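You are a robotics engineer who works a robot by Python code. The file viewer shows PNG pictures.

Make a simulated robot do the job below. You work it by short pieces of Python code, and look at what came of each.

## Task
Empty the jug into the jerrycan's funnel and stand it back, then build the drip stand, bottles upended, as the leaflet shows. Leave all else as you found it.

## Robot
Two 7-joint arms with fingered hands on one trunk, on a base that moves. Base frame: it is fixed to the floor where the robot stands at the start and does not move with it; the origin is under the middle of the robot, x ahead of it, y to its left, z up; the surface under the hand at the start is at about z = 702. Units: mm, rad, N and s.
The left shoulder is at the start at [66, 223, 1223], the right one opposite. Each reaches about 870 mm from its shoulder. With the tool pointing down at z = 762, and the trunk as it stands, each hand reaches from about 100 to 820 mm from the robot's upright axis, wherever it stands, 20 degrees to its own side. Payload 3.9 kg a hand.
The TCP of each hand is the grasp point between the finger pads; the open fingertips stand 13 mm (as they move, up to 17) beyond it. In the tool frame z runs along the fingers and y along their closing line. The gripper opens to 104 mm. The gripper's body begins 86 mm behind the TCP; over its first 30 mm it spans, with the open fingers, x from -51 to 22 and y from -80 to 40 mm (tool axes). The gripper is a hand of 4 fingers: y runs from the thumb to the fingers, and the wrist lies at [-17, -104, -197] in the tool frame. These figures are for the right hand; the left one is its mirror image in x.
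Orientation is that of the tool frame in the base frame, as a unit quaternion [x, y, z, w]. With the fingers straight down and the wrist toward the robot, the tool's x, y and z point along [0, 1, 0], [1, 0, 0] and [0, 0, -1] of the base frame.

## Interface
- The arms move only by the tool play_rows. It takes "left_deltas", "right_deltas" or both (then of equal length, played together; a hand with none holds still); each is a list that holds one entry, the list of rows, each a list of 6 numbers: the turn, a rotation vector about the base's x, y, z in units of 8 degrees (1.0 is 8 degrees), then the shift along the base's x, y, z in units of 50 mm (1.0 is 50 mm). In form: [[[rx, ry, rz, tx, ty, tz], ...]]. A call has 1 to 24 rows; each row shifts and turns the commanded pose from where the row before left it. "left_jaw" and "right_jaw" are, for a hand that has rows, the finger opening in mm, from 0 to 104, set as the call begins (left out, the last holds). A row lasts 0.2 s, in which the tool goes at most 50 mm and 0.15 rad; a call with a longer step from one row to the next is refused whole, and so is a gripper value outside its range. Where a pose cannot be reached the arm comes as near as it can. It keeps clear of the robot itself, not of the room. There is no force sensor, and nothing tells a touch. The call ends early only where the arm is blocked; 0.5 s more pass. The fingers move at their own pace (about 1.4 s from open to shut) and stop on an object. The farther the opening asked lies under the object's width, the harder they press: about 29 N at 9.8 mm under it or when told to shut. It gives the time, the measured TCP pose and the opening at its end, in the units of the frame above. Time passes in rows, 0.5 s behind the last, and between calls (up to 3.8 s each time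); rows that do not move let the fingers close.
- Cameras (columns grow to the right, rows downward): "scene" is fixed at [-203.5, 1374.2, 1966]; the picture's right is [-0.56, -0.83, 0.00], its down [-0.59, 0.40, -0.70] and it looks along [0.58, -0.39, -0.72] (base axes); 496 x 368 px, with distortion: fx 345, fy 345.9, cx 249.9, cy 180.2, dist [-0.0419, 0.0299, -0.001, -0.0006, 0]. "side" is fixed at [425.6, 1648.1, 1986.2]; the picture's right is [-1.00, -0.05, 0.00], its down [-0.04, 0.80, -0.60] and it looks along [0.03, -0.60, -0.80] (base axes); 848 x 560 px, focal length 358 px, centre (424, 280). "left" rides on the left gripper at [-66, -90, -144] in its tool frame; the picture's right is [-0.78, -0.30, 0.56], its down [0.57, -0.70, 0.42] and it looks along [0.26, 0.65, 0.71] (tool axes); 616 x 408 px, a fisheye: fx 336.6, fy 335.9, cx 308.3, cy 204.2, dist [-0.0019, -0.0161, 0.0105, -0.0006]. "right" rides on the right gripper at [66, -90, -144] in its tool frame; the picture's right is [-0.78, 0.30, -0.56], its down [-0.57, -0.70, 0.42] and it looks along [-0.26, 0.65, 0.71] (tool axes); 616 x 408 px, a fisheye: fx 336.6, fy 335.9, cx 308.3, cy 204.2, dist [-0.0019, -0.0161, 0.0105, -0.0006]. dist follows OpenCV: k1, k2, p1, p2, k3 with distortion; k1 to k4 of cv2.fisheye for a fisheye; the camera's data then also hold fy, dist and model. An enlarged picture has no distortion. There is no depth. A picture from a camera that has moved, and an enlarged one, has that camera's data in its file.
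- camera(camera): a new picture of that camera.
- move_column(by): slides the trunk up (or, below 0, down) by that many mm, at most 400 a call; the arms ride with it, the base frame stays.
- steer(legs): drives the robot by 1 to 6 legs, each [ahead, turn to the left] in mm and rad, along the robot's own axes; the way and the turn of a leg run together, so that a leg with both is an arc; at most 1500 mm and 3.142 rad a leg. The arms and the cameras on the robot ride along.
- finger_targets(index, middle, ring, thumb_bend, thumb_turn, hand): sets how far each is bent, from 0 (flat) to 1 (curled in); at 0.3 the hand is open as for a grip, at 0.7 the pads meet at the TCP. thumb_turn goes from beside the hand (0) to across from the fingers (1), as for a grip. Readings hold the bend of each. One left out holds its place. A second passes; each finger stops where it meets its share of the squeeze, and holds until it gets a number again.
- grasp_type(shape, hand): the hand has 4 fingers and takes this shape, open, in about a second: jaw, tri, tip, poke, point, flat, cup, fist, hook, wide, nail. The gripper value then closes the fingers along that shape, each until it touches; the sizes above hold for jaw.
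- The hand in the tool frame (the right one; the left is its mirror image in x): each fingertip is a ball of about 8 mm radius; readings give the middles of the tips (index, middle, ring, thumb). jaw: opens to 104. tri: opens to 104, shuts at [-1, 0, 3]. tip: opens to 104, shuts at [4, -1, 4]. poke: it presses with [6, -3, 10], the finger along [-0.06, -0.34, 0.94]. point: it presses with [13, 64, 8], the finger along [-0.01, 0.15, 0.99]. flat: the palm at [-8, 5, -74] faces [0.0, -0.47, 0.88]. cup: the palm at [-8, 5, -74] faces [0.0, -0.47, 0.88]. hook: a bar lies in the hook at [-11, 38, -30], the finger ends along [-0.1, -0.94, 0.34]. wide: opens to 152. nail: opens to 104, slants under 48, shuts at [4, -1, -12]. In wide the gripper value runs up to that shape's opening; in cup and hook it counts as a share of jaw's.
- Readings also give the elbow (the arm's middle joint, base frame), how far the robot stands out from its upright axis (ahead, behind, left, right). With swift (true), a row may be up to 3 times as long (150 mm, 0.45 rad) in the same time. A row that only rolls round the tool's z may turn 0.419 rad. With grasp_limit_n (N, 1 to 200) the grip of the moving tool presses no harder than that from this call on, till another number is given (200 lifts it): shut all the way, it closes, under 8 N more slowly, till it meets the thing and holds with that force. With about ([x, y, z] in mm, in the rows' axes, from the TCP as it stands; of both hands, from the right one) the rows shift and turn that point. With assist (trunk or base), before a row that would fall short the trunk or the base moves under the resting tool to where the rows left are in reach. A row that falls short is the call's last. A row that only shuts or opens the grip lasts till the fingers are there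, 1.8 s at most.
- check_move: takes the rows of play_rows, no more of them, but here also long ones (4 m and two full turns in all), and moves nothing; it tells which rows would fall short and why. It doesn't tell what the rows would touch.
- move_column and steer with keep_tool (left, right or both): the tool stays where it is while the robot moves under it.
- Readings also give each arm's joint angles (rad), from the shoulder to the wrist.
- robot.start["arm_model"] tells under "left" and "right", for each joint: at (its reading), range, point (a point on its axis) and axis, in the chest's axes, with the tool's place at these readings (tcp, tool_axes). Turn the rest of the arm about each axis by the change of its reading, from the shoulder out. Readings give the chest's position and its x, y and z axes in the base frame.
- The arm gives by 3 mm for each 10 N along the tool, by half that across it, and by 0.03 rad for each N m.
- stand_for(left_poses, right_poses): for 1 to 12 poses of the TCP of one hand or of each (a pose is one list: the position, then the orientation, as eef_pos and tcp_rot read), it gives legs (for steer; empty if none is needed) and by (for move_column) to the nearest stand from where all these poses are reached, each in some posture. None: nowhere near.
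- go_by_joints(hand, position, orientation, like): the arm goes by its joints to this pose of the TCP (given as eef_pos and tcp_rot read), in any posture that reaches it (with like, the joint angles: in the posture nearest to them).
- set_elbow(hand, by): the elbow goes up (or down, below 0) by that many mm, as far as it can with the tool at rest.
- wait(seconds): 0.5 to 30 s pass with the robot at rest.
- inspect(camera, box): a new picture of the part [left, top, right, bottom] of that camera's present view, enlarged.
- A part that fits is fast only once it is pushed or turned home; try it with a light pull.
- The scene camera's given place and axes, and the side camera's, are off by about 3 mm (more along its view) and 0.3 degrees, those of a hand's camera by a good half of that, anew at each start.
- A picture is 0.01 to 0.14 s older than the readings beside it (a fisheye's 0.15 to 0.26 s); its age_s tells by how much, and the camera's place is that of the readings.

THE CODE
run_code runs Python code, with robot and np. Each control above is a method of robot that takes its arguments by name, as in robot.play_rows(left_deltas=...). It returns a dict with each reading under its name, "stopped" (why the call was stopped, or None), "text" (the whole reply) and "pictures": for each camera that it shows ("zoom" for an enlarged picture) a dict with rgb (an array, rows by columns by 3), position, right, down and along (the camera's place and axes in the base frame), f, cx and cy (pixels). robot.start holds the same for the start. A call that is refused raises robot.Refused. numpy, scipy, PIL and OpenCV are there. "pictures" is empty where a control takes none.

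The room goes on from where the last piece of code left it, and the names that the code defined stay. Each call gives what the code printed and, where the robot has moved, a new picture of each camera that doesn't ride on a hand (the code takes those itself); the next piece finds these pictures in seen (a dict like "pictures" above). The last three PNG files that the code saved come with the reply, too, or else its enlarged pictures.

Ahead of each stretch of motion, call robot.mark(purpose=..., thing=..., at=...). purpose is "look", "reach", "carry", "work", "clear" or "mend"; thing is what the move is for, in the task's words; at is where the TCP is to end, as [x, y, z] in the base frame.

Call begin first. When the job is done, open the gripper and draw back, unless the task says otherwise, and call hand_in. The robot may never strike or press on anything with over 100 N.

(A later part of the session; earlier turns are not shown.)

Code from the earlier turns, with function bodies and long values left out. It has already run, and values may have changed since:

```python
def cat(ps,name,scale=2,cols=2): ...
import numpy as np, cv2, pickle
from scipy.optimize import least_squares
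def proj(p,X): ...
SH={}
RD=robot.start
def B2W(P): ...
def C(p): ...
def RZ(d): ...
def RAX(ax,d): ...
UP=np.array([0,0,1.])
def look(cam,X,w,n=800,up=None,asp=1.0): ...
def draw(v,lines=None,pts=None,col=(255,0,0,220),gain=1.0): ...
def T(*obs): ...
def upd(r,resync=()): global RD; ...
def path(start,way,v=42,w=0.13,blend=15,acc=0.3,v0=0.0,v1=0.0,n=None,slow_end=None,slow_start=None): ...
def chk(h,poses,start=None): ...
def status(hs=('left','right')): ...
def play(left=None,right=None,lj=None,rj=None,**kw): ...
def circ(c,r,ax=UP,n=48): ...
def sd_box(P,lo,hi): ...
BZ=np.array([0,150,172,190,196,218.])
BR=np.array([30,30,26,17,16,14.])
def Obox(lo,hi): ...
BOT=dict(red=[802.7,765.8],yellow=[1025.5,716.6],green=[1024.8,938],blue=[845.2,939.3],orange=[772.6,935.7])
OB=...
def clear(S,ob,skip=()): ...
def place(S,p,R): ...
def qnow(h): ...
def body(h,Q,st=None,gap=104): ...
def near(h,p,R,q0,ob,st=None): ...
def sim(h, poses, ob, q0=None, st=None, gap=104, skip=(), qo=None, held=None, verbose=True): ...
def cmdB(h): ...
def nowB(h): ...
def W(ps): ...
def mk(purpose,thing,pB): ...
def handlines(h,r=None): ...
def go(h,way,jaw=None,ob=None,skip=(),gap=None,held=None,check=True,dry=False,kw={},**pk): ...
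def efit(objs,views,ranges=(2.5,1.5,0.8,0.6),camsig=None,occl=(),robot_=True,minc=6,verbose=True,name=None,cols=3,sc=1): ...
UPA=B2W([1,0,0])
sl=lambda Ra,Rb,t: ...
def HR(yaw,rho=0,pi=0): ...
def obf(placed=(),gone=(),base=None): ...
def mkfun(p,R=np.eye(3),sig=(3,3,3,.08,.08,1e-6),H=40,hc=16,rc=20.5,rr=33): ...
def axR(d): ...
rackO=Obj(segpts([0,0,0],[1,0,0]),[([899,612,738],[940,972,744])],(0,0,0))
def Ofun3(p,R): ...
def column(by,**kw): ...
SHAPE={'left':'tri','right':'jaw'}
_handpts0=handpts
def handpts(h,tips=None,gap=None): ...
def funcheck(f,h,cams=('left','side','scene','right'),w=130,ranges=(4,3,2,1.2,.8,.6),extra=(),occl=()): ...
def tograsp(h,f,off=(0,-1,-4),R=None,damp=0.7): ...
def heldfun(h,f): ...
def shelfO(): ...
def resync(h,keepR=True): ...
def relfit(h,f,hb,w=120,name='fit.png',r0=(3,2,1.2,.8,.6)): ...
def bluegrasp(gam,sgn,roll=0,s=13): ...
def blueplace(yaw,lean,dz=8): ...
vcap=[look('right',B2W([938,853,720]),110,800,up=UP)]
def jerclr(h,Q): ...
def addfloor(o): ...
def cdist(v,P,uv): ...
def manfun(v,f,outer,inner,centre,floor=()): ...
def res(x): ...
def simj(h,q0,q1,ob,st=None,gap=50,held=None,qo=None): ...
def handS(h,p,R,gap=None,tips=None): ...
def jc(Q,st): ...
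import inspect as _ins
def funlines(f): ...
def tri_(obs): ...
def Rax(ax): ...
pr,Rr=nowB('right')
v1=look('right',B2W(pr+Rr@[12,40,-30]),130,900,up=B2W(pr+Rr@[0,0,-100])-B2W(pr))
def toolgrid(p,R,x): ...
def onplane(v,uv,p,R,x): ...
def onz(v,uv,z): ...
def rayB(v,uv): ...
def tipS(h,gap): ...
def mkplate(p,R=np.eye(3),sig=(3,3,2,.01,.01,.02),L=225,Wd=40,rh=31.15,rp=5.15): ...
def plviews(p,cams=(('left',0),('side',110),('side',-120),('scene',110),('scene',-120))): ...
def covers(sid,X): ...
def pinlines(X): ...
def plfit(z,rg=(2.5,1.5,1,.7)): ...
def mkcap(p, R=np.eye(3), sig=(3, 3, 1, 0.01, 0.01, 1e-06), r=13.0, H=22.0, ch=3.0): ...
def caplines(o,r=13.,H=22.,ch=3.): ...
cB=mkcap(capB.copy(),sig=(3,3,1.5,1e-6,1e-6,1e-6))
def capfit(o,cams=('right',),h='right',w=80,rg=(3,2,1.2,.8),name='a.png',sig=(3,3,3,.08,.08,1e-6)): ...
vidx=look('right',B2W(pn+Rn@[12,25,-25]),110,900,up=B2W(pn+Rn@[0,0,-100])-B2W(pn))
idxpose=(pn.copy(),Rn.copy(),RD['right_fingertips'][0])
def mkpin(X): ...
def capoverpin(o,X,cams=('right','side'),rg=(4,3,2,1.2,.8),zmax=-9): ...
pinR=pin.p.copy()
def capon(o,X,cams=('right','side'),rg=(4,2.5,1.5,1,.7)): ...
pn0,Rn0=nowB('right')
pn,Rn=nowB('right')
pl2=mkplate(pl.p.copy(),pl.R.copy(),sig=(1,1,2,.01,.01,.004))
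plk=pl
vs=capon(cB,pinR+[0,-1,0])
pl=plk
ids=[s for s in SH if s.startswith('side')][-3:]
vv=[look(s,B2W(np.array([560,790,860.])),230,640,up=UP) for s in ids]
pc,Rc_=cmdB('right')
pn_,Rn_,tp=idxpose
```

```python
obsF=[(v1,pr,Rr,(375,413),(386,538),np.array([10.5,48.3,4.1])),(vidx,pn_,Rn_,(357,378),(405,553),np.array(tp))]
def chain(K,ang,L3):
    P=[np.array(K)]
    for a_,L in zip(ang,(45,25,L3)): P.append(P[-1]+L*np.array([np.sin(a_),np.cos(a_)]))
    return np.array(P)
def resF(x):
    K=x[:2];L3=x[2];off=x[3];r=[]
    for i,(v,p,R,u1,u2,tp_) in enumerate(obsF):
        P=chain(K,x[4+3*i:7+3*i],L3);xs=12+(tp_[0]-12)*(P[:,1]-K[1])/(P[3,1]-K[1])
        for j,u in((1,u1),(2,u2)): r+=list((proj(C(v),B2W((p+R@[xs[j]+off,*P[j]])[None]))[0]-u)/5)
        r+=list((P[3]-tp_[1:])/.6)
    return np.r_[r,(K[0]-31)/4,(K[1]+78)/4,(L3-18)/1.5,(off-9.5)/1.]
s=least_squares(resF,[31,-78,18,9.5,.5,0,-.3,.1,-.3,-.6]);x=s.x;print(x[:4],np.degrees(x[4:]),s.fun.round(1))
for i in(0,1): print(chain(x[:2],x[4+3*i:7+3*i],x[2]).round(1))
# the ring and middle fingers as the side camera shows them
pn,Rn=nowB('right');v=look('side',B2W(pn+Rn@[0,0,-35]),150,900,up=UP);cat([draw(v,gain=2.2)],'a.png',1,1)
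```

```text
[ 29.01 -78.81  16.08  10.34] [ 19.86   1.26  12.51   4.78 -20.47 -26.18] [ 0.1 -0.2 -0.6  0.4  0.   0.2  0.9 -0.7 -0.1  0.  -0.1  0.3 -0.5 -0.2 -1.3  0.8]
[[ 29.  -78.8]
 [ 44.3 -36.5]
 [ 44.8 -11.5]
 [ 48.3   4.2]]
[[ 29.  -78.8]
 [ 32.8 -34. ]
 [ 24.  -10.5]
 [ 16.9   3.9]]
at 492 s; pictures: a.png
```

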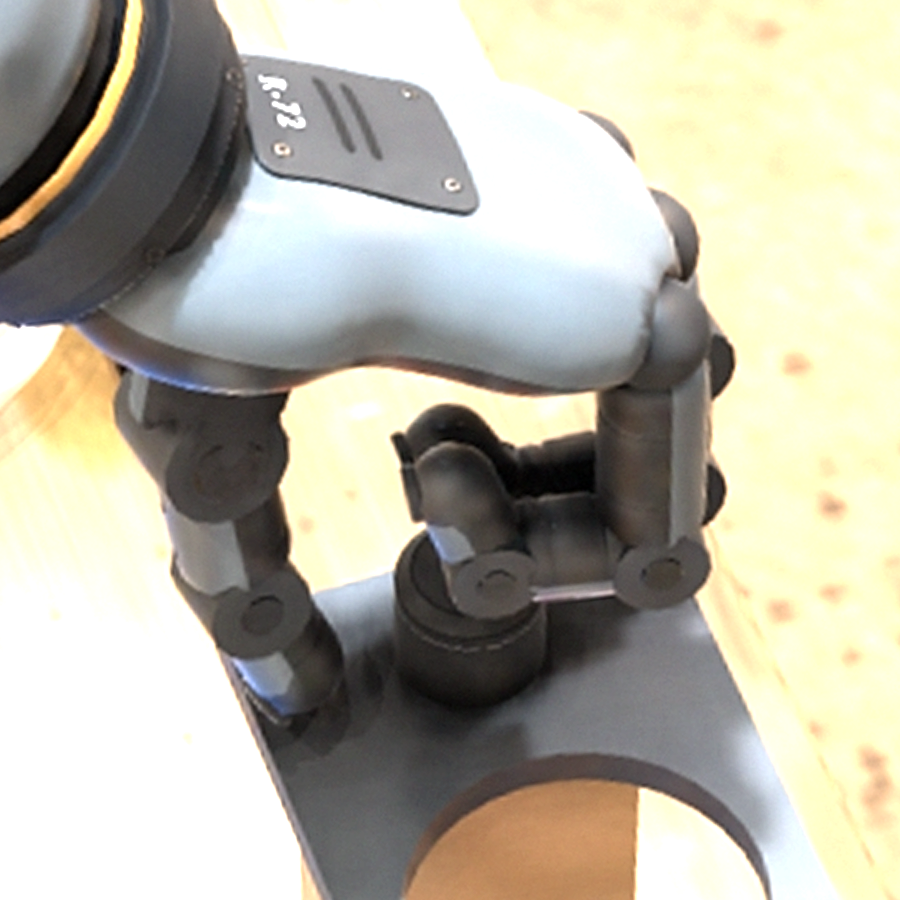

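```python
print(type(vcap),len(vcap) if hasattr(vcap,'__len__') else '');print(type(rackO));
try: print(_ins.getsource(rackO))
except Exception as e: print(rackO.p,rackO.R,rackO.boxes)
print(BZ,BR)
capA=np.array([936,853,709.])
ids=[(s,round(covers(s,capA+[8,0,20]))) for s in SH if covers(s,capA+[8,0,20])>0];print(ids)
```

```text
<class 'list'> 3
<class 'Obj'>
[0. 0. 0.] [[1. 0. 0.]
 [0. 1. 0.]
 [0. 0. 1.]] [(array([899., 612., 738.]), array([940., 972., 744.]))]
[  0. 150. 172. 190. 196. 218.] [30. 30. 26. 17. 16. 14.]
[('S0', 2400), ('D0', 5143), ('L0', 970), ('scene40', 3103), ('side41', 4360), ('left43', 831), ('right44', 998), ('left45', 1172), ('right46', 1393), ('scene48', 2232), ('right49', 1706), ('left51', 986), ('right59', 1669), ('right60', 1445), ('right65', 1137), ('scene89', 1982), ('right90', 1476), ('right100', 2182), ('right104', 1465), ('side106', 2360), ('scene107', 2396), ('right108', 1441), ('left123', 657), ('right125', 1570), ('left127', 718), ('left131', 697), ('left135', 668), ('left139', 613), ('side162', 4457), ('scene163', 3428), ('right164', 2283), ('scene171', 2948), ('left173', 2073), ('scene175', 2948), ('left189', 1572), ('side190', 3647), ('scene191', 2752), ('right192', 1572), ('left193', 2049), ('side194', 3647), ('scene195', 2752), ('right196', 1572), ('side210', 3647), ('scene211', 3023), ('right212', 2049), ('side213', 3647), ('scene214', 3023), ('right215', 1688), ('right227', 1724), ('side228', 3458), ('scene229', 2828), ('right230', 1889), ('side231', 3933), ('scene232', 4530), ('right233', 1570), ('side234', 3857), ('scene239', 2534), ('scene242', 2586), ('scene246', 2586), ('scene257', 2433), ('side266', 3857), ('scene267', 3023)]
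at 492 s; pictures: none, as the robot has not moved
```

```python
def racklines():
    L=[]
    for a_ in (899,940):
        for z in (738,744): L.append(B2W(np.array([[a_,b,z] for b in np.linspace(760,950,8)])))
    return L
cA=mkcap(capA.copy())
vv=[look(s,B2W(capA+[-12,0,18]),110,480,up=UP) for s in('side266','scene267','right227','right230','right100','left173','right212','scene232')]
cat([draw(v,caplines(cA)+racklines(),gain=1.4,col=(255,0,0,130)) for v in vv],'a.png',1,4)
```

```text
at 492 s; pictures: a.png
```

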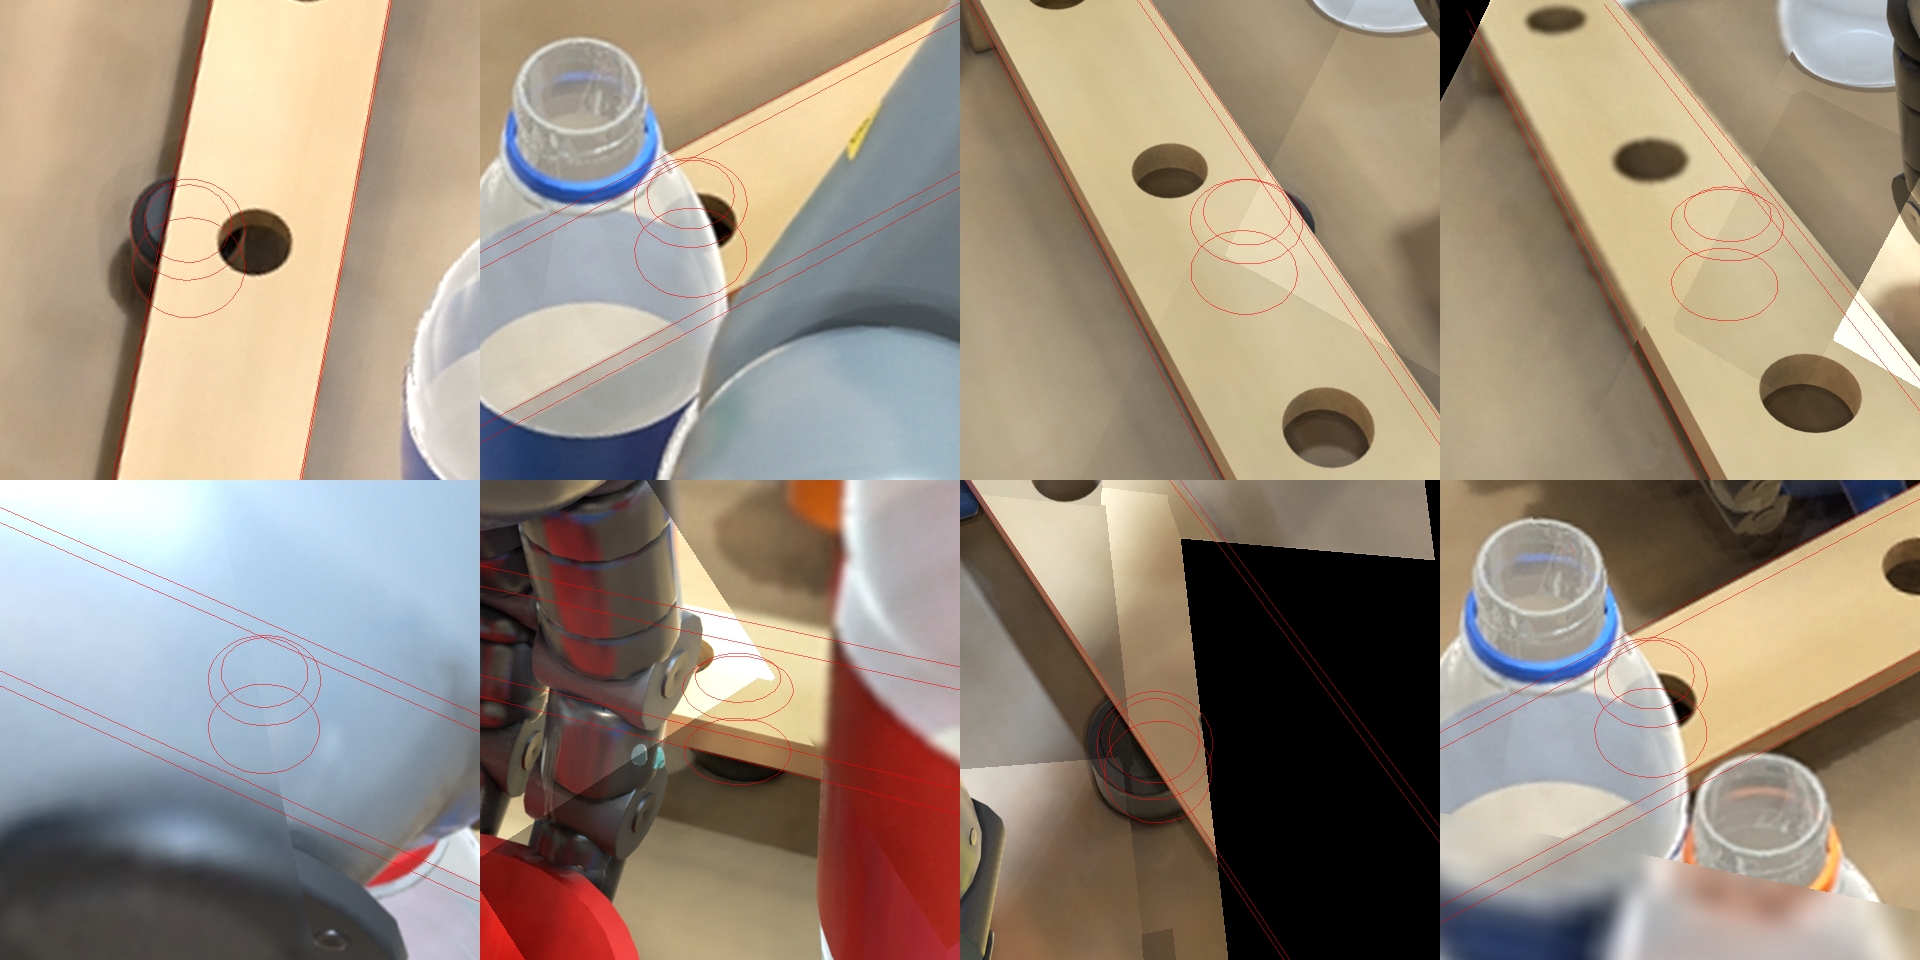

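```python
capA=np.array([936.7,852,709.])
FCH={'i':[(12,29,-79),(10,28,-34),(8,16.7,-11.6),(7,8,3.5)],'m':[(-10,32.5,-77),(-10.5,30.5,-32),(-11,17.5,-10.5),(-11,8,4)],'r':[(-32,29,-79),(-31,32,-34),(-30.5,19,-13),(-30,8,0)]}
def fingS(ch=FCH):
    S=[]
    for c in ch.values():
        c=np.array(c,float)
        for a_,b_,r0,r1,n in((0,1,10,9,12),(1,2,9,8.6,8),(2,3,8.6,8.3,6)):
            for t in np.linspace(0,1,n): S.append(np.r_[c[a_]*(1-t)+c[b_]*t,r0*(1-t)+r1*t])
    return np.array(S)
FS=fingS();SHAPE['right']='jaw'
RS=_handpts0('right',tips=[[7,8,4],[-11,8,4],[-30,8,0],[0,-68,-2]])[36:]
def Rpush(psi,th,gam): return RZ(psi)@RAX([1,0,0],gam)@RAX([0,1,0],-th)@HR(180)
TIP=np.array([-2,8,3.7])
def pushpose(at,z,psi,th,gam,db=0):
    R=Rpush(psi,th,gam);t=np.array([at,capA[1]+db+(at-capA[0]+19)*np.tan(np.radians(psi)),z]);return t-R@TIP,R
rackB=Obox([899,612,738],[940,972,744])
def pclr(p,R):
    F=place(FS,p,R);H=place(RS,p,R);A_=np.r_[F,H]
    f=lambda o,S:(o(S[:,:3])-S[:,3]).min()
    return np.array([f(rackB,F),(F[:,2]-F[:,3]).min()-709.3,f(rackB,H),f(OB['b_red'],A_),f(OB['b_blue'],A_),f(OB['b_orange'],A_),min(f(OB['b_green'],A_),f(OB['b_yellow'],A_))])
wt=np.array([2.5,2.5,8,10,10,10,10])
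from scipy.optimize import differential_evolution,minimize
print(Rpush(0,55,0)[:,2])
for psi in (-10,0,10):
    print('psi',psi)
    for at in (885,900,915,930,940,946,952):
        best=None
        for th0 in (30,45,58):
            s=minimize(lambda x:-np.minimum(pclr(*pushpose(at,x[0],psi,x[1],x[2]))/wt,2.5).min()-.02*np.minimum(pclr(*pushpose(at,x[0],psi,x[1],x[2]))/wt,2.5).mean(),[721,th0,0],method='Nelder-Mead',options=dict(initial_simplex=np.array([721,th0,0])+np.r_[np.zeros((1,3)),np.diag([2,6,4])],maxfev=200,xatol=.1))
            if s.x[0]<735 and (best is None or s.fun<best.fun): best=s
        if best is not None: x=best.x;print('  ',at,x.round(1),pclr(*pushpose(at,x[0],psi,x[1],x[2])).round(1))
```

```text
[ 0.82  0.   -0.57]
psi -10
   885 [723.4  28.4  15.6] [ 3.6  3.6 11.4 26.4 14.3 37.1 92.7]
   900 [719.6  26.9   6.1] [ 1.2  1.2 17.3 45.7  4.9 46.9 79.7]
   915 [720.   47.3   9.5] [ 1.   1.  30.4  4.   4.  41.2 84.2]
   930 [720.1  51.6   7.9] [ 1.4  1.4 31.   5.5  5.4 42.9 72.6]
   940 [719.4  55.7   5.2] [ 1.1  1.1 20.7  4.4  4.4 32.1 65.4]
   946 [718.7  58.5   4.7] [ 0.4  0.4 14.7  1.6  1.6 27.4 61.3]
   952 [720.3  62.1   4.1] [-0.5 -0.5  9.5 -2.2 -2.2 19.  57.5]
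psi 0
   885 [732.9  24.8  11.3] [ 6.  13.8 19.4 24.1 24.1 45.1 70.8]
   900 [721.7  44.7   4. ] [ 3.6  3.6 28.3 18.7 14.2 31.9 80.6]
   915 [721.5  50.4   5.2] [ 3.2  3.2 34.5 12.9 12.9 38.6 76.4]
   930 [721.6  54.1   5.7] [ 3.2  3.2 35.  14.1 12.7 41.  71.3]
   940 [721.7  56.8   5.4] [ 3.4  3.4 26.1 14.8 13.5 39.1 67.2]
   946 [721.8  60.1   5. ] [ 2.6  2.6 21.  10.3 12.  33.5 62.3]
   952 [723.4  63.6   3.9] [ 1.4  1.4 16.2  5.5  8.6 25.9 57.5]
psi 10
   885 [731.6  24.5   2.2] [ 5.8 13.8 18.7 23.4 23.4 44.2 72.2]
   900 [722.8  44.    1.7] [ 5.1  5.1 29.1 20.2 20.2 39.8 74.1]
   915 [722.2  52.3   1.1] [ 4.5  4.5 36.3 18.1 18.1 36.  68.8]
   930 [721.9  56.3   1.5] [ 4.2  4.2 32.9 16.8 16.8 36.5 61.2]
   940 [723.2  60.8   2.2] [ 2.9  2.9 24.3 11.8 17.6 34.6 58.5]
   946 [722.6  61.8   3.8] [ 1.9  1.9 18.3  7.9 20.6 39.4 56.8]
   952 [727.2  68.7   1.7] [ 1.1  1.1 14.7  5.3 17.  26.  56.5]
at 492 s; pictures: none, as the robot has not moved
```

```python
PSI=4
KEY=[(883,790,28,5),(884,742,30,5),(888,728,37,4.5),(894,723,42,3.5),(902,722,46,3),(915,721.8,51,3.5),(930,721.8,55,4),(938,721.8,57,4.2),(945,722,60,4.3)]
KP=[pushpose(a_,z,PSI,th,g) for a_,z,th,g in KEY]
for k,(p,R) in zip(KEY,KP): print(k,pclr(p,R).round(1))
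pc,Rc_=cmdB('right')
P_hi=pushpose(875,960,PSI,24,3)
w=[(pc+[0,0,70],Rc_),((720,830,1030),sl(Rc_,P_hi[1],.5)),P_hi]+KP
ps=path(cmdB('right'),[(np.array(p,float),R) for p,R in w],v=25,blend=10)
Q=sim('right',ps,OB,gap=10,skip=('rack','table','capR','plate'));print(np.round([pclr(*x)[3:].min() for x in ps]))
S,_=body('right',Q);print(clear(S[:,:18],OB)[0].round(),clear(S[:,:18],OB)[1][-1])
for yaw,tilt in ((70,0),(70,5),(75,5),(60,0),(80,8),(65,5)):
    Rk=RAX([0,1,0],-tilt)@HR(yaw);pk=np.array([963,854,723.])-Rk@[4,-1,3.5]
    SHAPE['right']='tip';S=place(tipS('right',40),pk,Rk);cl={k:round(float((o_(S[:,:3])-S[:,3]).min())) for k,o_ in (('rack',rackB),('red',OB['b_red']),('yel',OB['b_yellow']),('grn',OB['b_green']),('blue',OB['b_blue']))}
    o=near('right',pk,Rk,[1.01,.45,-1.95,.45,-.16,.59,1.03],OB);print(yaw,tilt,cl,(o[:4],o[5].round(2).tolist()) if o else None)
```

```text
(883, 790, 28, 5) [39.7 71.8 78.7 24.  23.8 38.4 80.1]
(884, 742, 30, 5) [ 6.2 23.8 33.2 23.3 21.7 36.9 80.6]
(888, 728, 37, 4.5) [ 6.6  9.9 26.4 22.7 21.5 33.6 81.9]
(894, 723, 42, 3.5) [ 5.8  5.  26.6 24.3 18.4 32.9 80.5]
(902, 722, 46, 3) [ 3.8  4.1 30.  22.5 16.2 34.9 77.5]
(915, 721.8, 51, 3.5) [ 3.9  3.8 35.2 17.7 16.2 37.6 72.8]
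(930, 721.8, 55, 4) [ 3.8  3.7 34.3 17.9 15.9 39.  66.9]
(938, 721.8, 57, 4.2) [ 3.6  3.6 27.1 18.9 15.7 38.9 63.9]
(945, 722, 60, 4.3) [ 2.2  2.7 21.  16.  15.  36.1 62.3]
right n=33 err 0.0 margin 0.19(q4@3) arm 12 b_red@32 hand -0 post2@0 other 319 self 70 qend [ 1.4   0.32 -2.35  0.94 -1.35  0.3   1.01]
[166. 168. 173. 181. 173. 157. 143. 132. 125. 122. 122. 118. 102.  88.  78.  73.  69.  61.  52.  43.  41.  31.  27.  26.  26.  23.  22.  21.  18.  16.  16.
  15.  15.]
[124. 131. 142. 156. 168. 175. 183. 190. 195. 197. 198. 199. 199. 198. 198. 197. 183. 167. 159. 160. 151. 140. 129. 115.  96.  78.  61.  39.  28.  22.  16.
  13.  12.] b_red
70 0 {'rack': 3, 'red': 20, 'yel': 18, 'grn': 16, 'blue': 90} None
70 5 {'rack': 2, 'red': 6, 'yel': 30, 'grn': 19, 'blue': 84} ((np.float64(19.0), np.float64(0.36), 19, 'b_red'), [1.03, 0.32, -1.95, 0.39, -0.06, 0.63, 1.32])
75 5 {'rack': 4, 'red': 9, 'yel': 24, 'grn': 23, 'blue': 81} ((np.float64(11.0), np.float64(0.11), 22, 'b_red'), [1.07, 0.22, -2.46, 0.27, 0.5, 0.75, 1.17])
60 0 {'rack': -1, 'red': 19, 'yel': 31, 'grn': 11, 'blue': 85} ((np.float64(20.0), np.float64(0.39), 20, 'b_red'), [1.05, 0.33, -2.0, 0.43, -0.06, 0.56, 1.54])
80 8 {'rack': 5, 'red': 6, 'yel': 25, 'grn': 23, 'blue': 75} ((np.float64(20.0), np.float64(0.22), 20, 'b_red'), [1.05, 0.23, -2.33, 0.25, 0.36, 0.77, 1.09])
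65 5 {'rack': 0, 'red': 5, 'yel': 36, 'grn': 16, 'blue': 86} ((np.float64(18.0), np.float64(0.51), 18, 'b_red'), [1.04, 0.39, -1.92, 0.54, -0.09, 0.5, 1.38])
at 492 s; pictures: none, as the robot has not moved
```

```python
P_mid=pushpose(881,850,PSI,27,4.5)
w=[(pc+[0,0,70],Rc_),((720,830,1030),sl(Rc_,P_hi[1],.5)),P_hi,P_mid]
ps=path(cmdB('right'),[(np.array(p,float),R) for p,R in w],v=36,blend=30,slow_start=(20,12))
SHAPE['right']='tip';Q=sim('right',ps,OB,gap=46,skip=('capR','plate','post2'));t=chk('right',W(ps));print(len(ps),t[:50])
if 'fall short' not in t:
    mk('reach','black cap under the rack',KP[3][0])
    r=play(right=W(ps))
    r=upd(robot.finger_targets(index=.7,middle=.7,ring=.7,thumb_bend=.2,thumb_turn=1.0,hand='right'));SHAPE['right']='jaw'
    status(('right',));print(RD['right_fingertips'],RD['right_bend'])
    pn,Rn=nowB('right')
    def chl(p,R): return [B2W(np.array(c,float)@R.T+p) for c in FCH.values()]
    vs=[look(c,B2W(pn+Rn@[0,10,-30]),170,640,up=UP) for c in('right','side','scene')]
    cat([draw(v,handlines('right')+chl(pn,Rn),gain=1.5) for v in vs],'a.png',1,3)
```

```text
right n=18 err 0.0 margin 0.22(q4@3) arm 125 jer@0 hand 27 b_red@17 other 319 self 73 qend [ 1.53  0.62 -2.03  1.13 -0.95  1.04  0.49]
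18 every row is in reach
right fingertips at the last
right B [886.58 845.5  857.8 ] err [-0.03 -1.78  1.05] [ 0.24  0.04 -0.24] gap 64.5 q [ 1.53  0.62 -2.02  1.13 -0.95  1.04  0.48] elb [ 682.77  639.36 1264.9 ]
t 499.7 chest [ 307.77  922.92 1251.8 ] base [76.5, 966.9, 0.261]
[[8.4, 11.0, 5.3], [-11.2, -3.8, -30.6], [-30.1, -5.3, -37.8], [0.6, -68.2, -1.9]] [0.66, 0.85, 0.86, 0.21, 0.97]
at 505 s; pictures: scene, side, a.png
```

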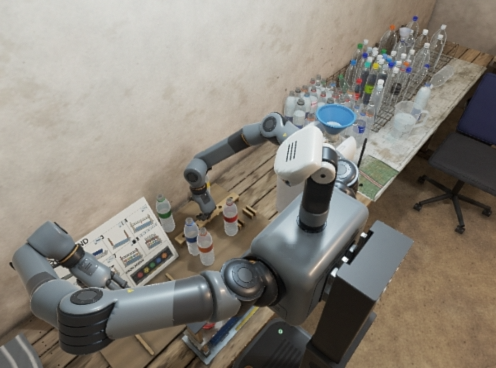

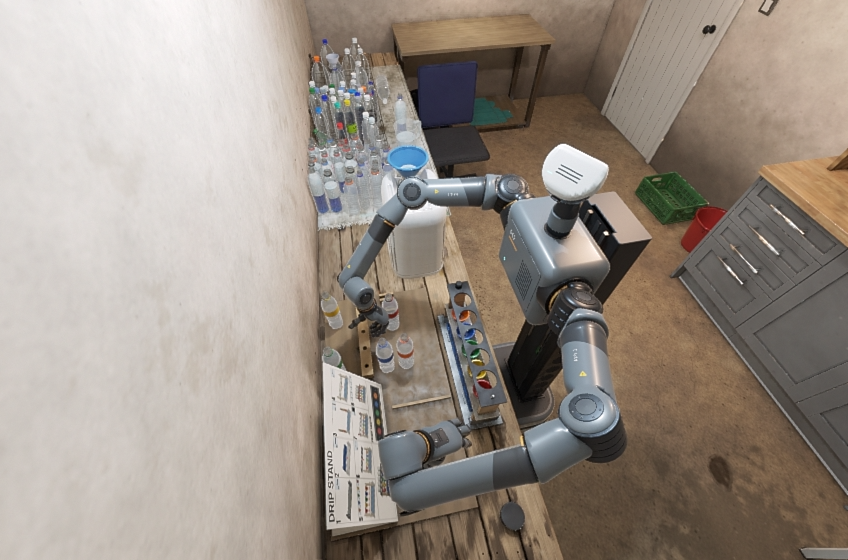

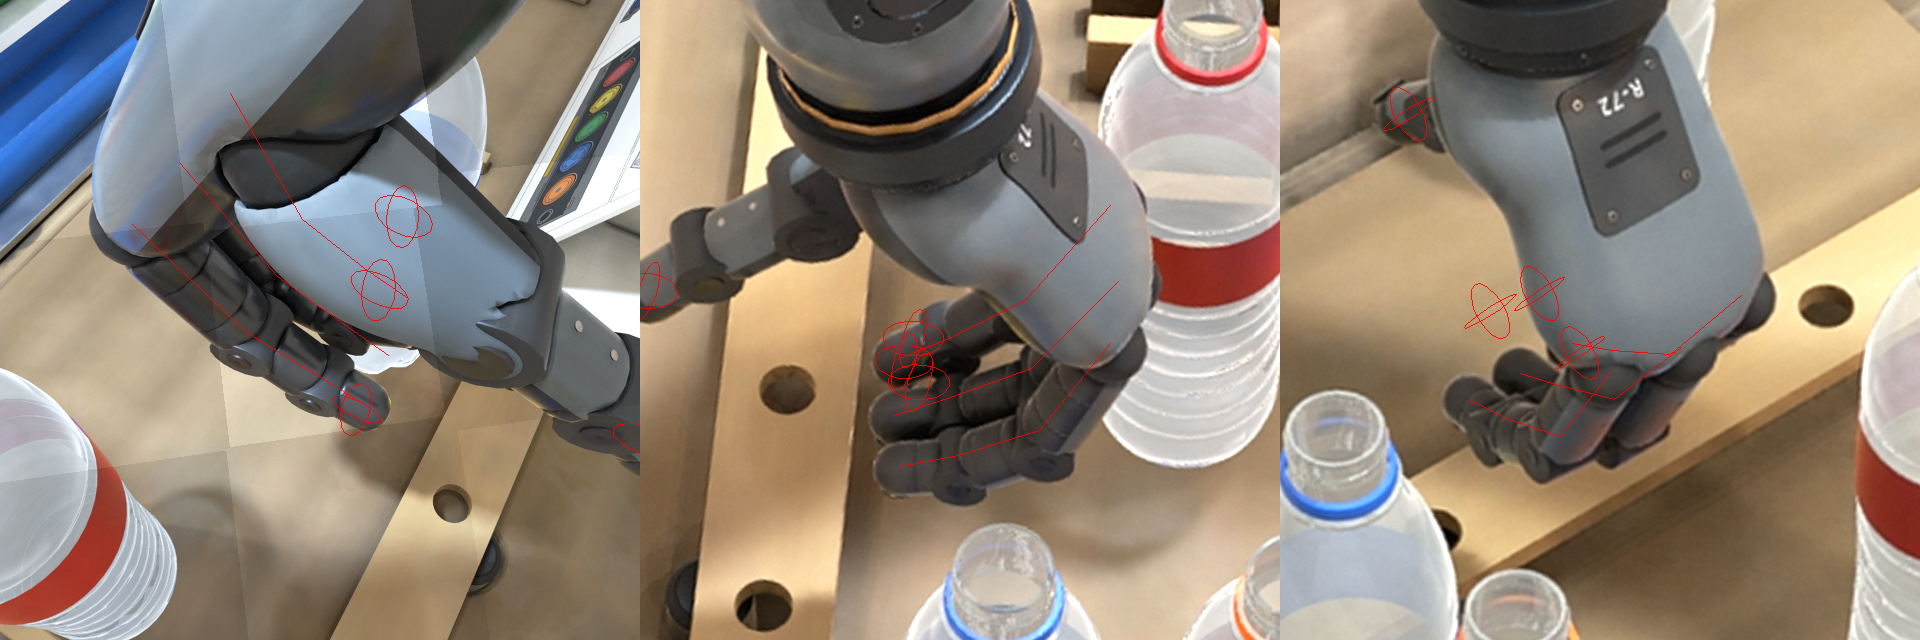

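```python
r=upd(robot.wait(seconds=0.5));print(RD['right_fingertips'],RD['right_bend']);pn,Rn=nowB('right');status(('right',))
vs=[look(c,B2W(pn+Rn@[-10,15,-22]),100,640,up=UP) for c in('right','side','scene')]
cat([draw(v,handlines('right')+chl(pn,Rn),gain=1.8,col=(255,0,0,110)) for v in vs],'a.png',1,3)
```

```text
[[7.4, 7.8, 4.1], [-11.1, 8.0, 4.2], [-29.8, 8.1, 1.4], [0.6, -68.2, -1.9]] [0.7, 0.7, 0.7, 0.17, 0.97]
right B [886.48 845.53 857.7 ] err [-0.13 -1.75  0.95] [ 0.24  0.04 -0.24] gap 62.0 q [ 1.53  0.62 -2.02  1.13 -0.95  1.04  0.48] elb [ 682.77  639.36 1264.9 ]
t 507.8 chest [ 307.75  922.83 1251.8 ] base [76.5, 966.9, 0.261]
at 511 s; pictures: scene, side, a.png
```

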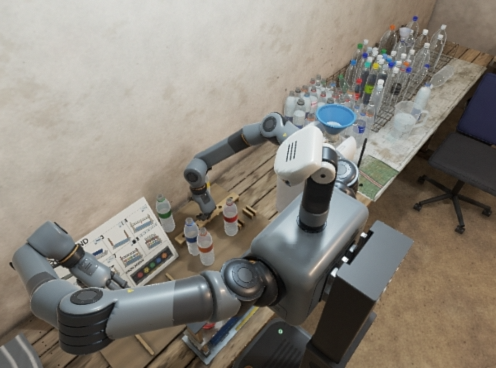

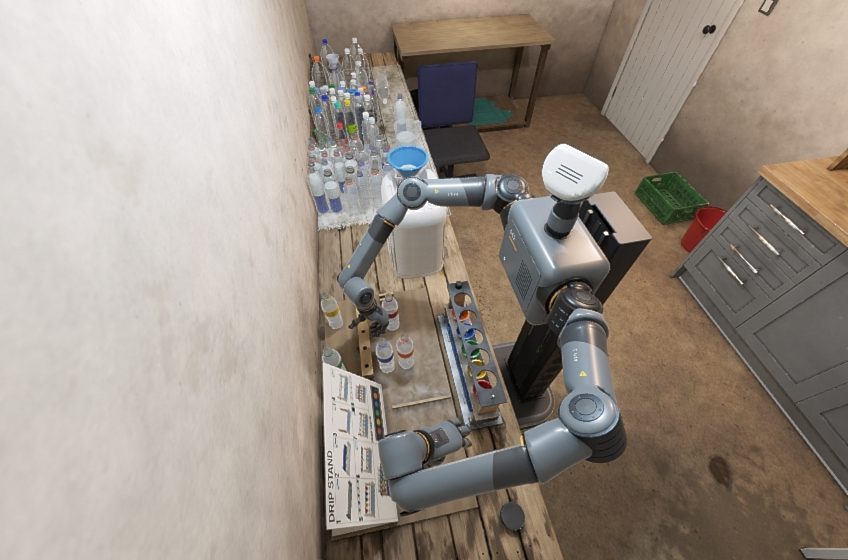

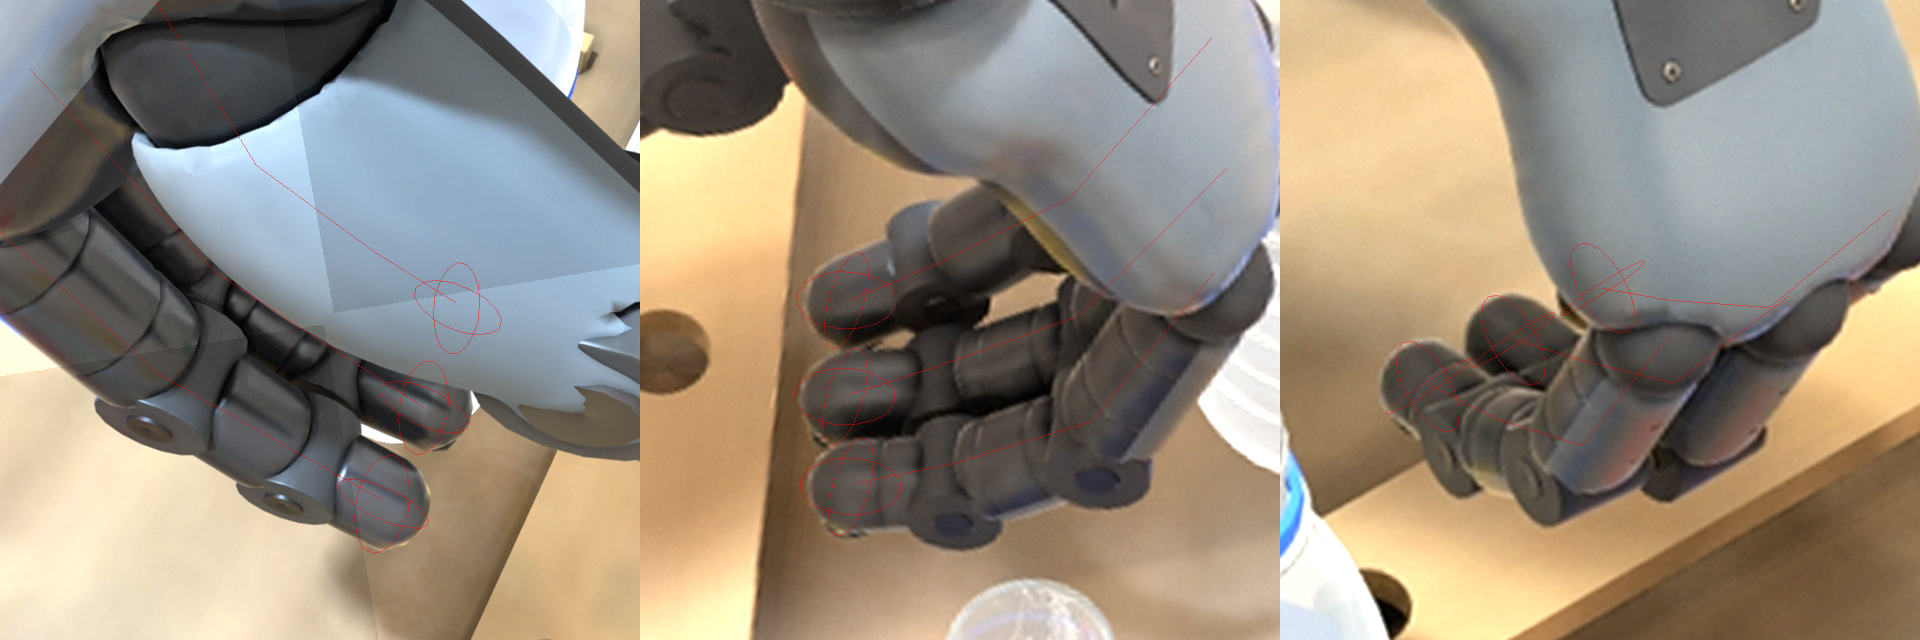

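```python
for nm,u1,u2 in(('PIP',(458,480),(252,480)),('DIP',(314,523),(165,457))):
    X,e=T((vs[1],*u1),(vs[2],*u2));print(nm,Rn.T@(X-pn),e)
print('index',onplane(vs[0],(148,427),pn,Rn,20.3),onplane(vs[0],(283,503),pn,Rn,18.8))
pc,Rc_=cmdB('right');off=np.array([0,1.2,-.3])
ps=path(cmdB('right'),[(p+off,R) for p,R in KP[:5]],v=14,w=.07,blend=5,slow_end=(22,5))
Q=sim('right',ps,OB,gap=10,skip=('rack','table'));print(np.array([pclr(*x)[:2] for x in ps]).round(1).T)
r=play(right=W(ps));status(('right',));pn,Rn=nowB('right');print(pclr(pn,Rn).round(1),RD['right_fingertips'],'tip',pn+Rn@TIP)
print('arm',clear(body('right',qnow('right'))[0][:,:18],OB))
vs=[look(c,B2W(np.array([910,852,725.])),130,640,up=UP) for c in('right','side','scene')]
cat([draw(v,handlines('right')+caplines(cA),gain=1.6,col=(255,0,0,110)) for v in vs],'a.png',1,3)
```

```text
PIP [-41.8   32.89 -34.65] 0.15278837640705356
DIP [-39.81  20.37 -10.45] 0.09177196713581723
index [ 20.3   20.55 -37.88] [ 18.8    9.96 -16.78]
right n=21 err 0.0 margin 0.37(q3@20) arm 26 b_red@20 hand 15 b_blue@20 other 321 self 228 qend [ 1.36  0.41 -2.2   0.99 -1.17  0.55  0.7 ]
[[ 96.2  89.9  79.6  66.3  52.9  39.7  26.8  15.    7.1   5.6   4.8   4.9   5.6   6.4   6.6   6.3   5.9   5.3   4.5   4.1   4.1]
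 [129.5 123.1 112.7  99.2  85.5  71.8  58.1  44.4  31.2  21.7  17.8  15.   12.2   9.9   8.2   6.8   5.6   4.7   4.2   3.9   3.8]]
right B [905.37 848.98 729.  ] err [ 0.31 -0.9  -0.91] [0.19 0.02 0.01] gap 62.0 q [ 1.35  0.42 -2.18  0.99 -1.19  0.56  0.7 ] elb [ 681.14  676.75 1194.6 ]
t 518.5 chest [ 307.77  922.92 1251.8 ] base [76.5, 966.9, 0.261]
[ 4.8  2.8 29.  22.2 16.1 35.  77.2] [[7.4, 7.8, 4.1], [-11.1, 8.0, 4.2], [-29.8, 8.1, 1.4], [0.6, -68.2, -1.9]] tip [902.31 851.23 720.8 ]
arm (array([25.35]), array(['b_red'], dtype=object))
at 524 s; pictures: scene, side, a.png
```

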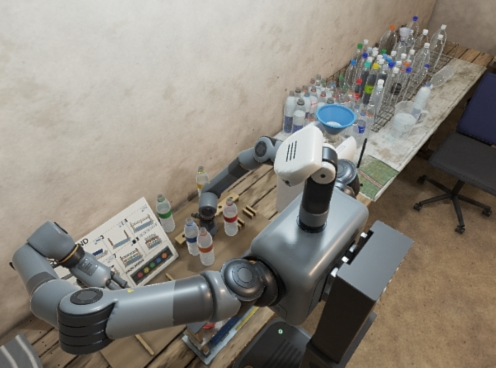

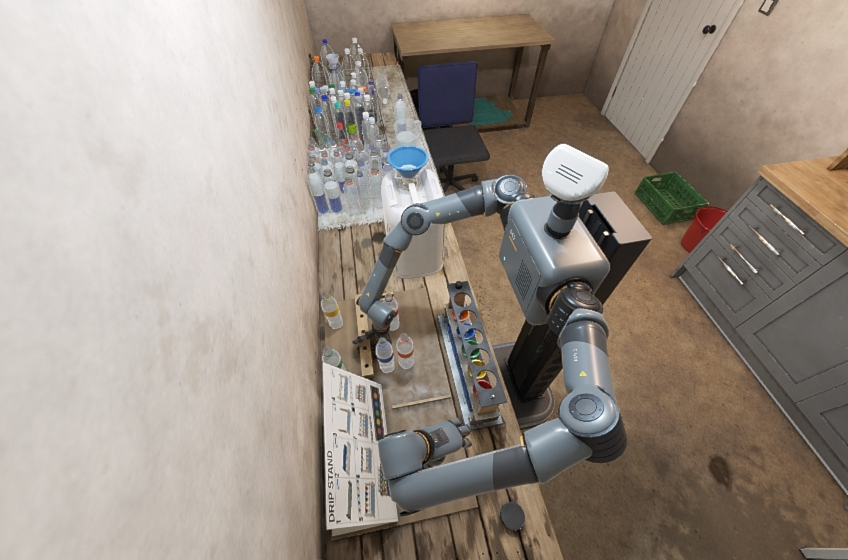

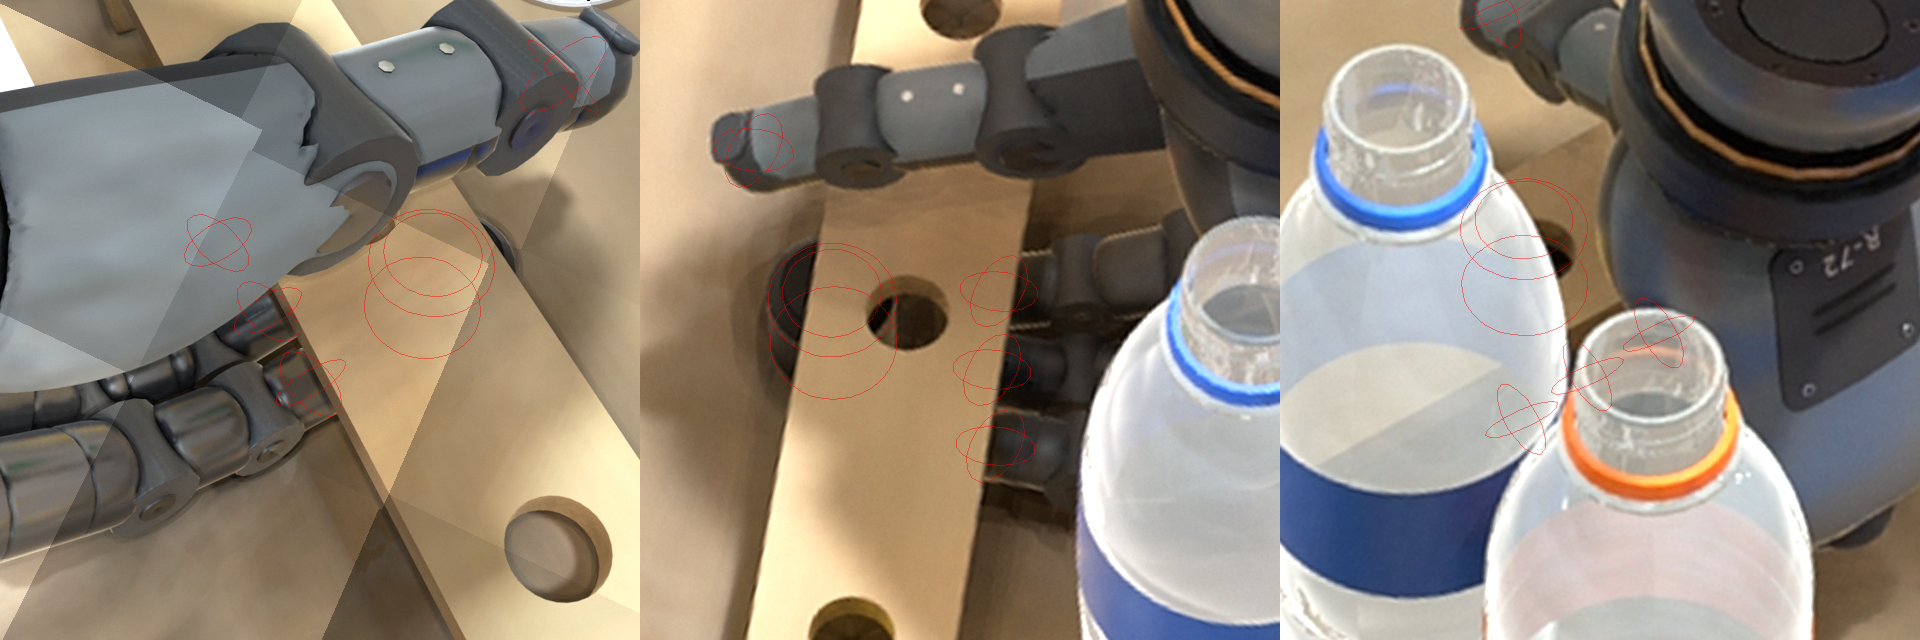

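```python
off=np.array([0,1.2,.2])
ps=path(cmdB('right'),[(p+off,R) for p,R in KP[5:]],v=4,w=.03,blend=3)
Q=sim('right',ps,OB,gap=10,skip=('rack','table'));print(np.array([pclr(*x)[:5] for x in ps]).round(1).T)
mk('work','black cap under the rack',ps[-1][0])
r=play(right=W(ps));status(('right',));pn,Rn=nowB('right');print(pclr(pn,Rn).round(1),RD['right_fingertips'],'tip',pn+Rn@TIP)
print('arm',clear(body('right',qnow('right'))[0][:,:18],OB))
cA.p=np.array([963.,855,709])
vs=[look(c,B2W(np.array([935,852,725.])),130,640,up=UP) for c in('right','side','scene')]
cat([draw(v,handlines('right')+caplines(cA)+racklines(),gain=1.6,col=(255,0,0,110)) for v in vs],'a.png',1,3)
```

```text
right n=14 err 0.0 margin 0.23(q3@13) arm 13 b_red@13 hand 14 b_blue@13 other 322 self 222 qend [ 1.39  0.32 -2.33  0.93 -1.38  0.31  1.02]
[[ 4.   3.9  3.7  3.6  3.7  3.7  3.6  3.6  3.6  3.6  3.2  2.5  2.2  2. ]
 [ 3.8  3.8  3.8  3.9  4.   3.9  3.9  3.9  3.9  3.9  3.9  3.6  3.1  2.9]
 [30.1 31.1 32.6 34.2 35.6 36.9 37.7 36.5 32.9 29.3 25.8 23.2 21.6 21. ]
 [22.1 21.5 20.4 19.  17.9 17.8 17.8 17.9 18.1 18.5 18.1 16.9 16.2 15.9]
 [14.9 15.  15.  15.1 15.  15.  14.9 14.8 14.7 14.6 14.4 14.  13.9 13.8]]
right B [942.5  850.78 733.7 ] err [-3.48 -1.74  2.9 ] [0.45 0.74 0.09] gap 62.5 q [ 1.33  0.4  -2.16  0.95 -1.54  0.39  1.  ] elb [ 681.03  682.96 1188.2 ]
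t 527.9 chest [ 304.74  922.34 1250.  ] base [76.5, 966.9, 0.261]
[ 0.3  6.4 25.1 15.1 16.7 38.3 64.4] [[7.6, 8.5, 5.0], [-10.9, 7.2, 2.9], [-29.8, 8.1, 1.4], [0.6, -68.2, -1.9]] tip [941.41 853.44 725.13]
arm (array([8.92]), array(['b_red'], dtype=object))
at 534 s; pictures: scene, side, a.png
```

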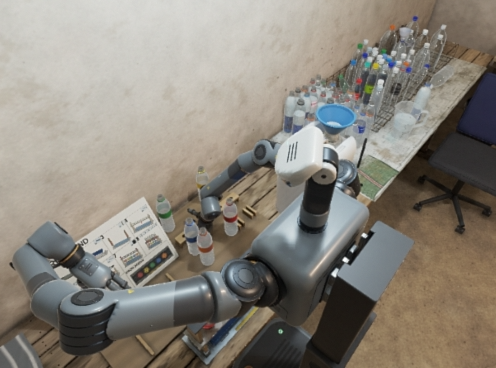

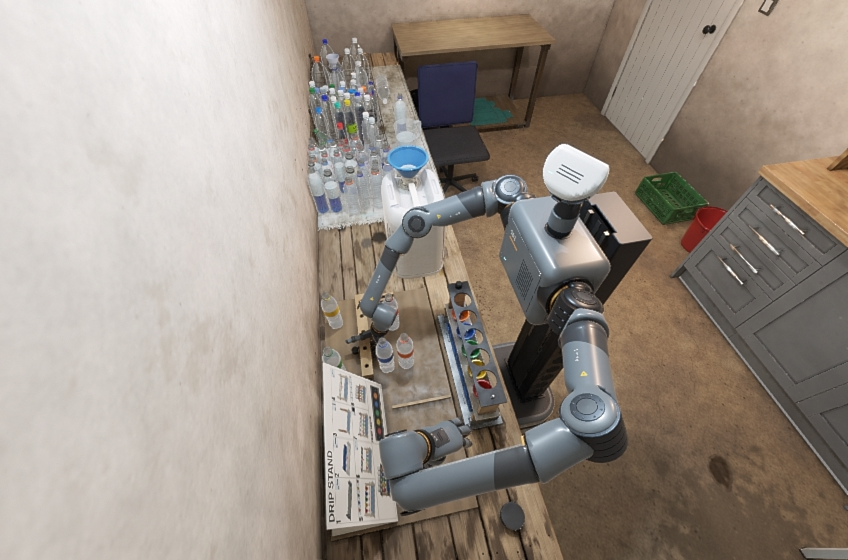

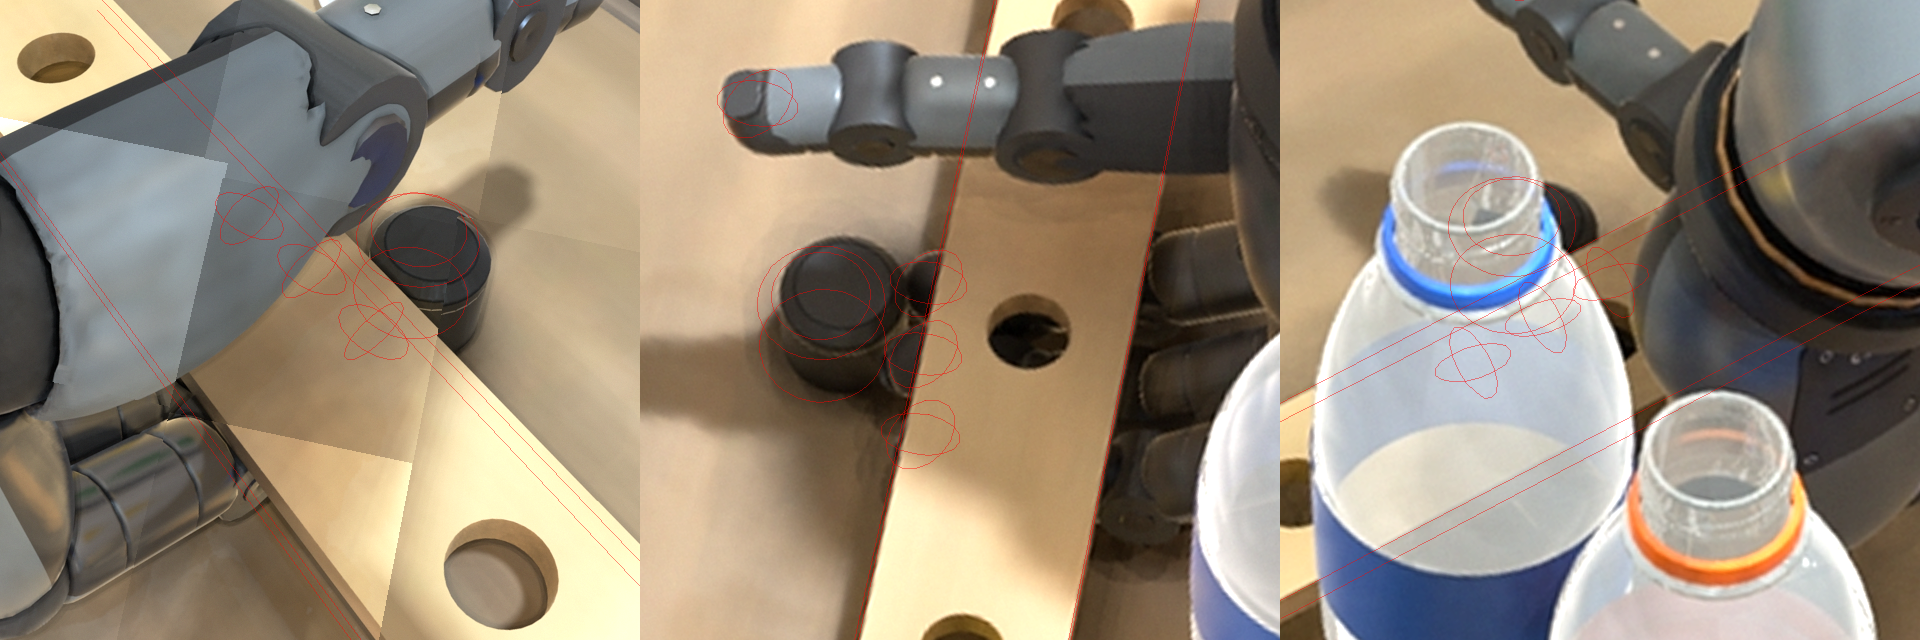

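```python
def botlines(c,z0=708.5):
    return [B2W(circ([c[0],c[1],z0+z],r_,UP,48)) for z,r_ in((0,30),(150,30),(216,13.5))]
vs=[look(c,B2W(np.array([825,830,830.])),330,900,up=UP) for c in('side','scene')]
cat([draw(v,botlines(BOT['red'])+botlines(BOT['blue'])+botlines(BOT['orange']),gain=1.2,col=(255,0,0,110)) for v in vs],'a.png',1,2)
vs=[look(c,B2W(np.array([860,845,730.])),150,900,up=UP) for c in('right','left')]
cat([draw(v,None,gain=1.6) for v in vs],'b.png',1,2)
```

```text
at 545 s; pictures: a.png, b.png
```

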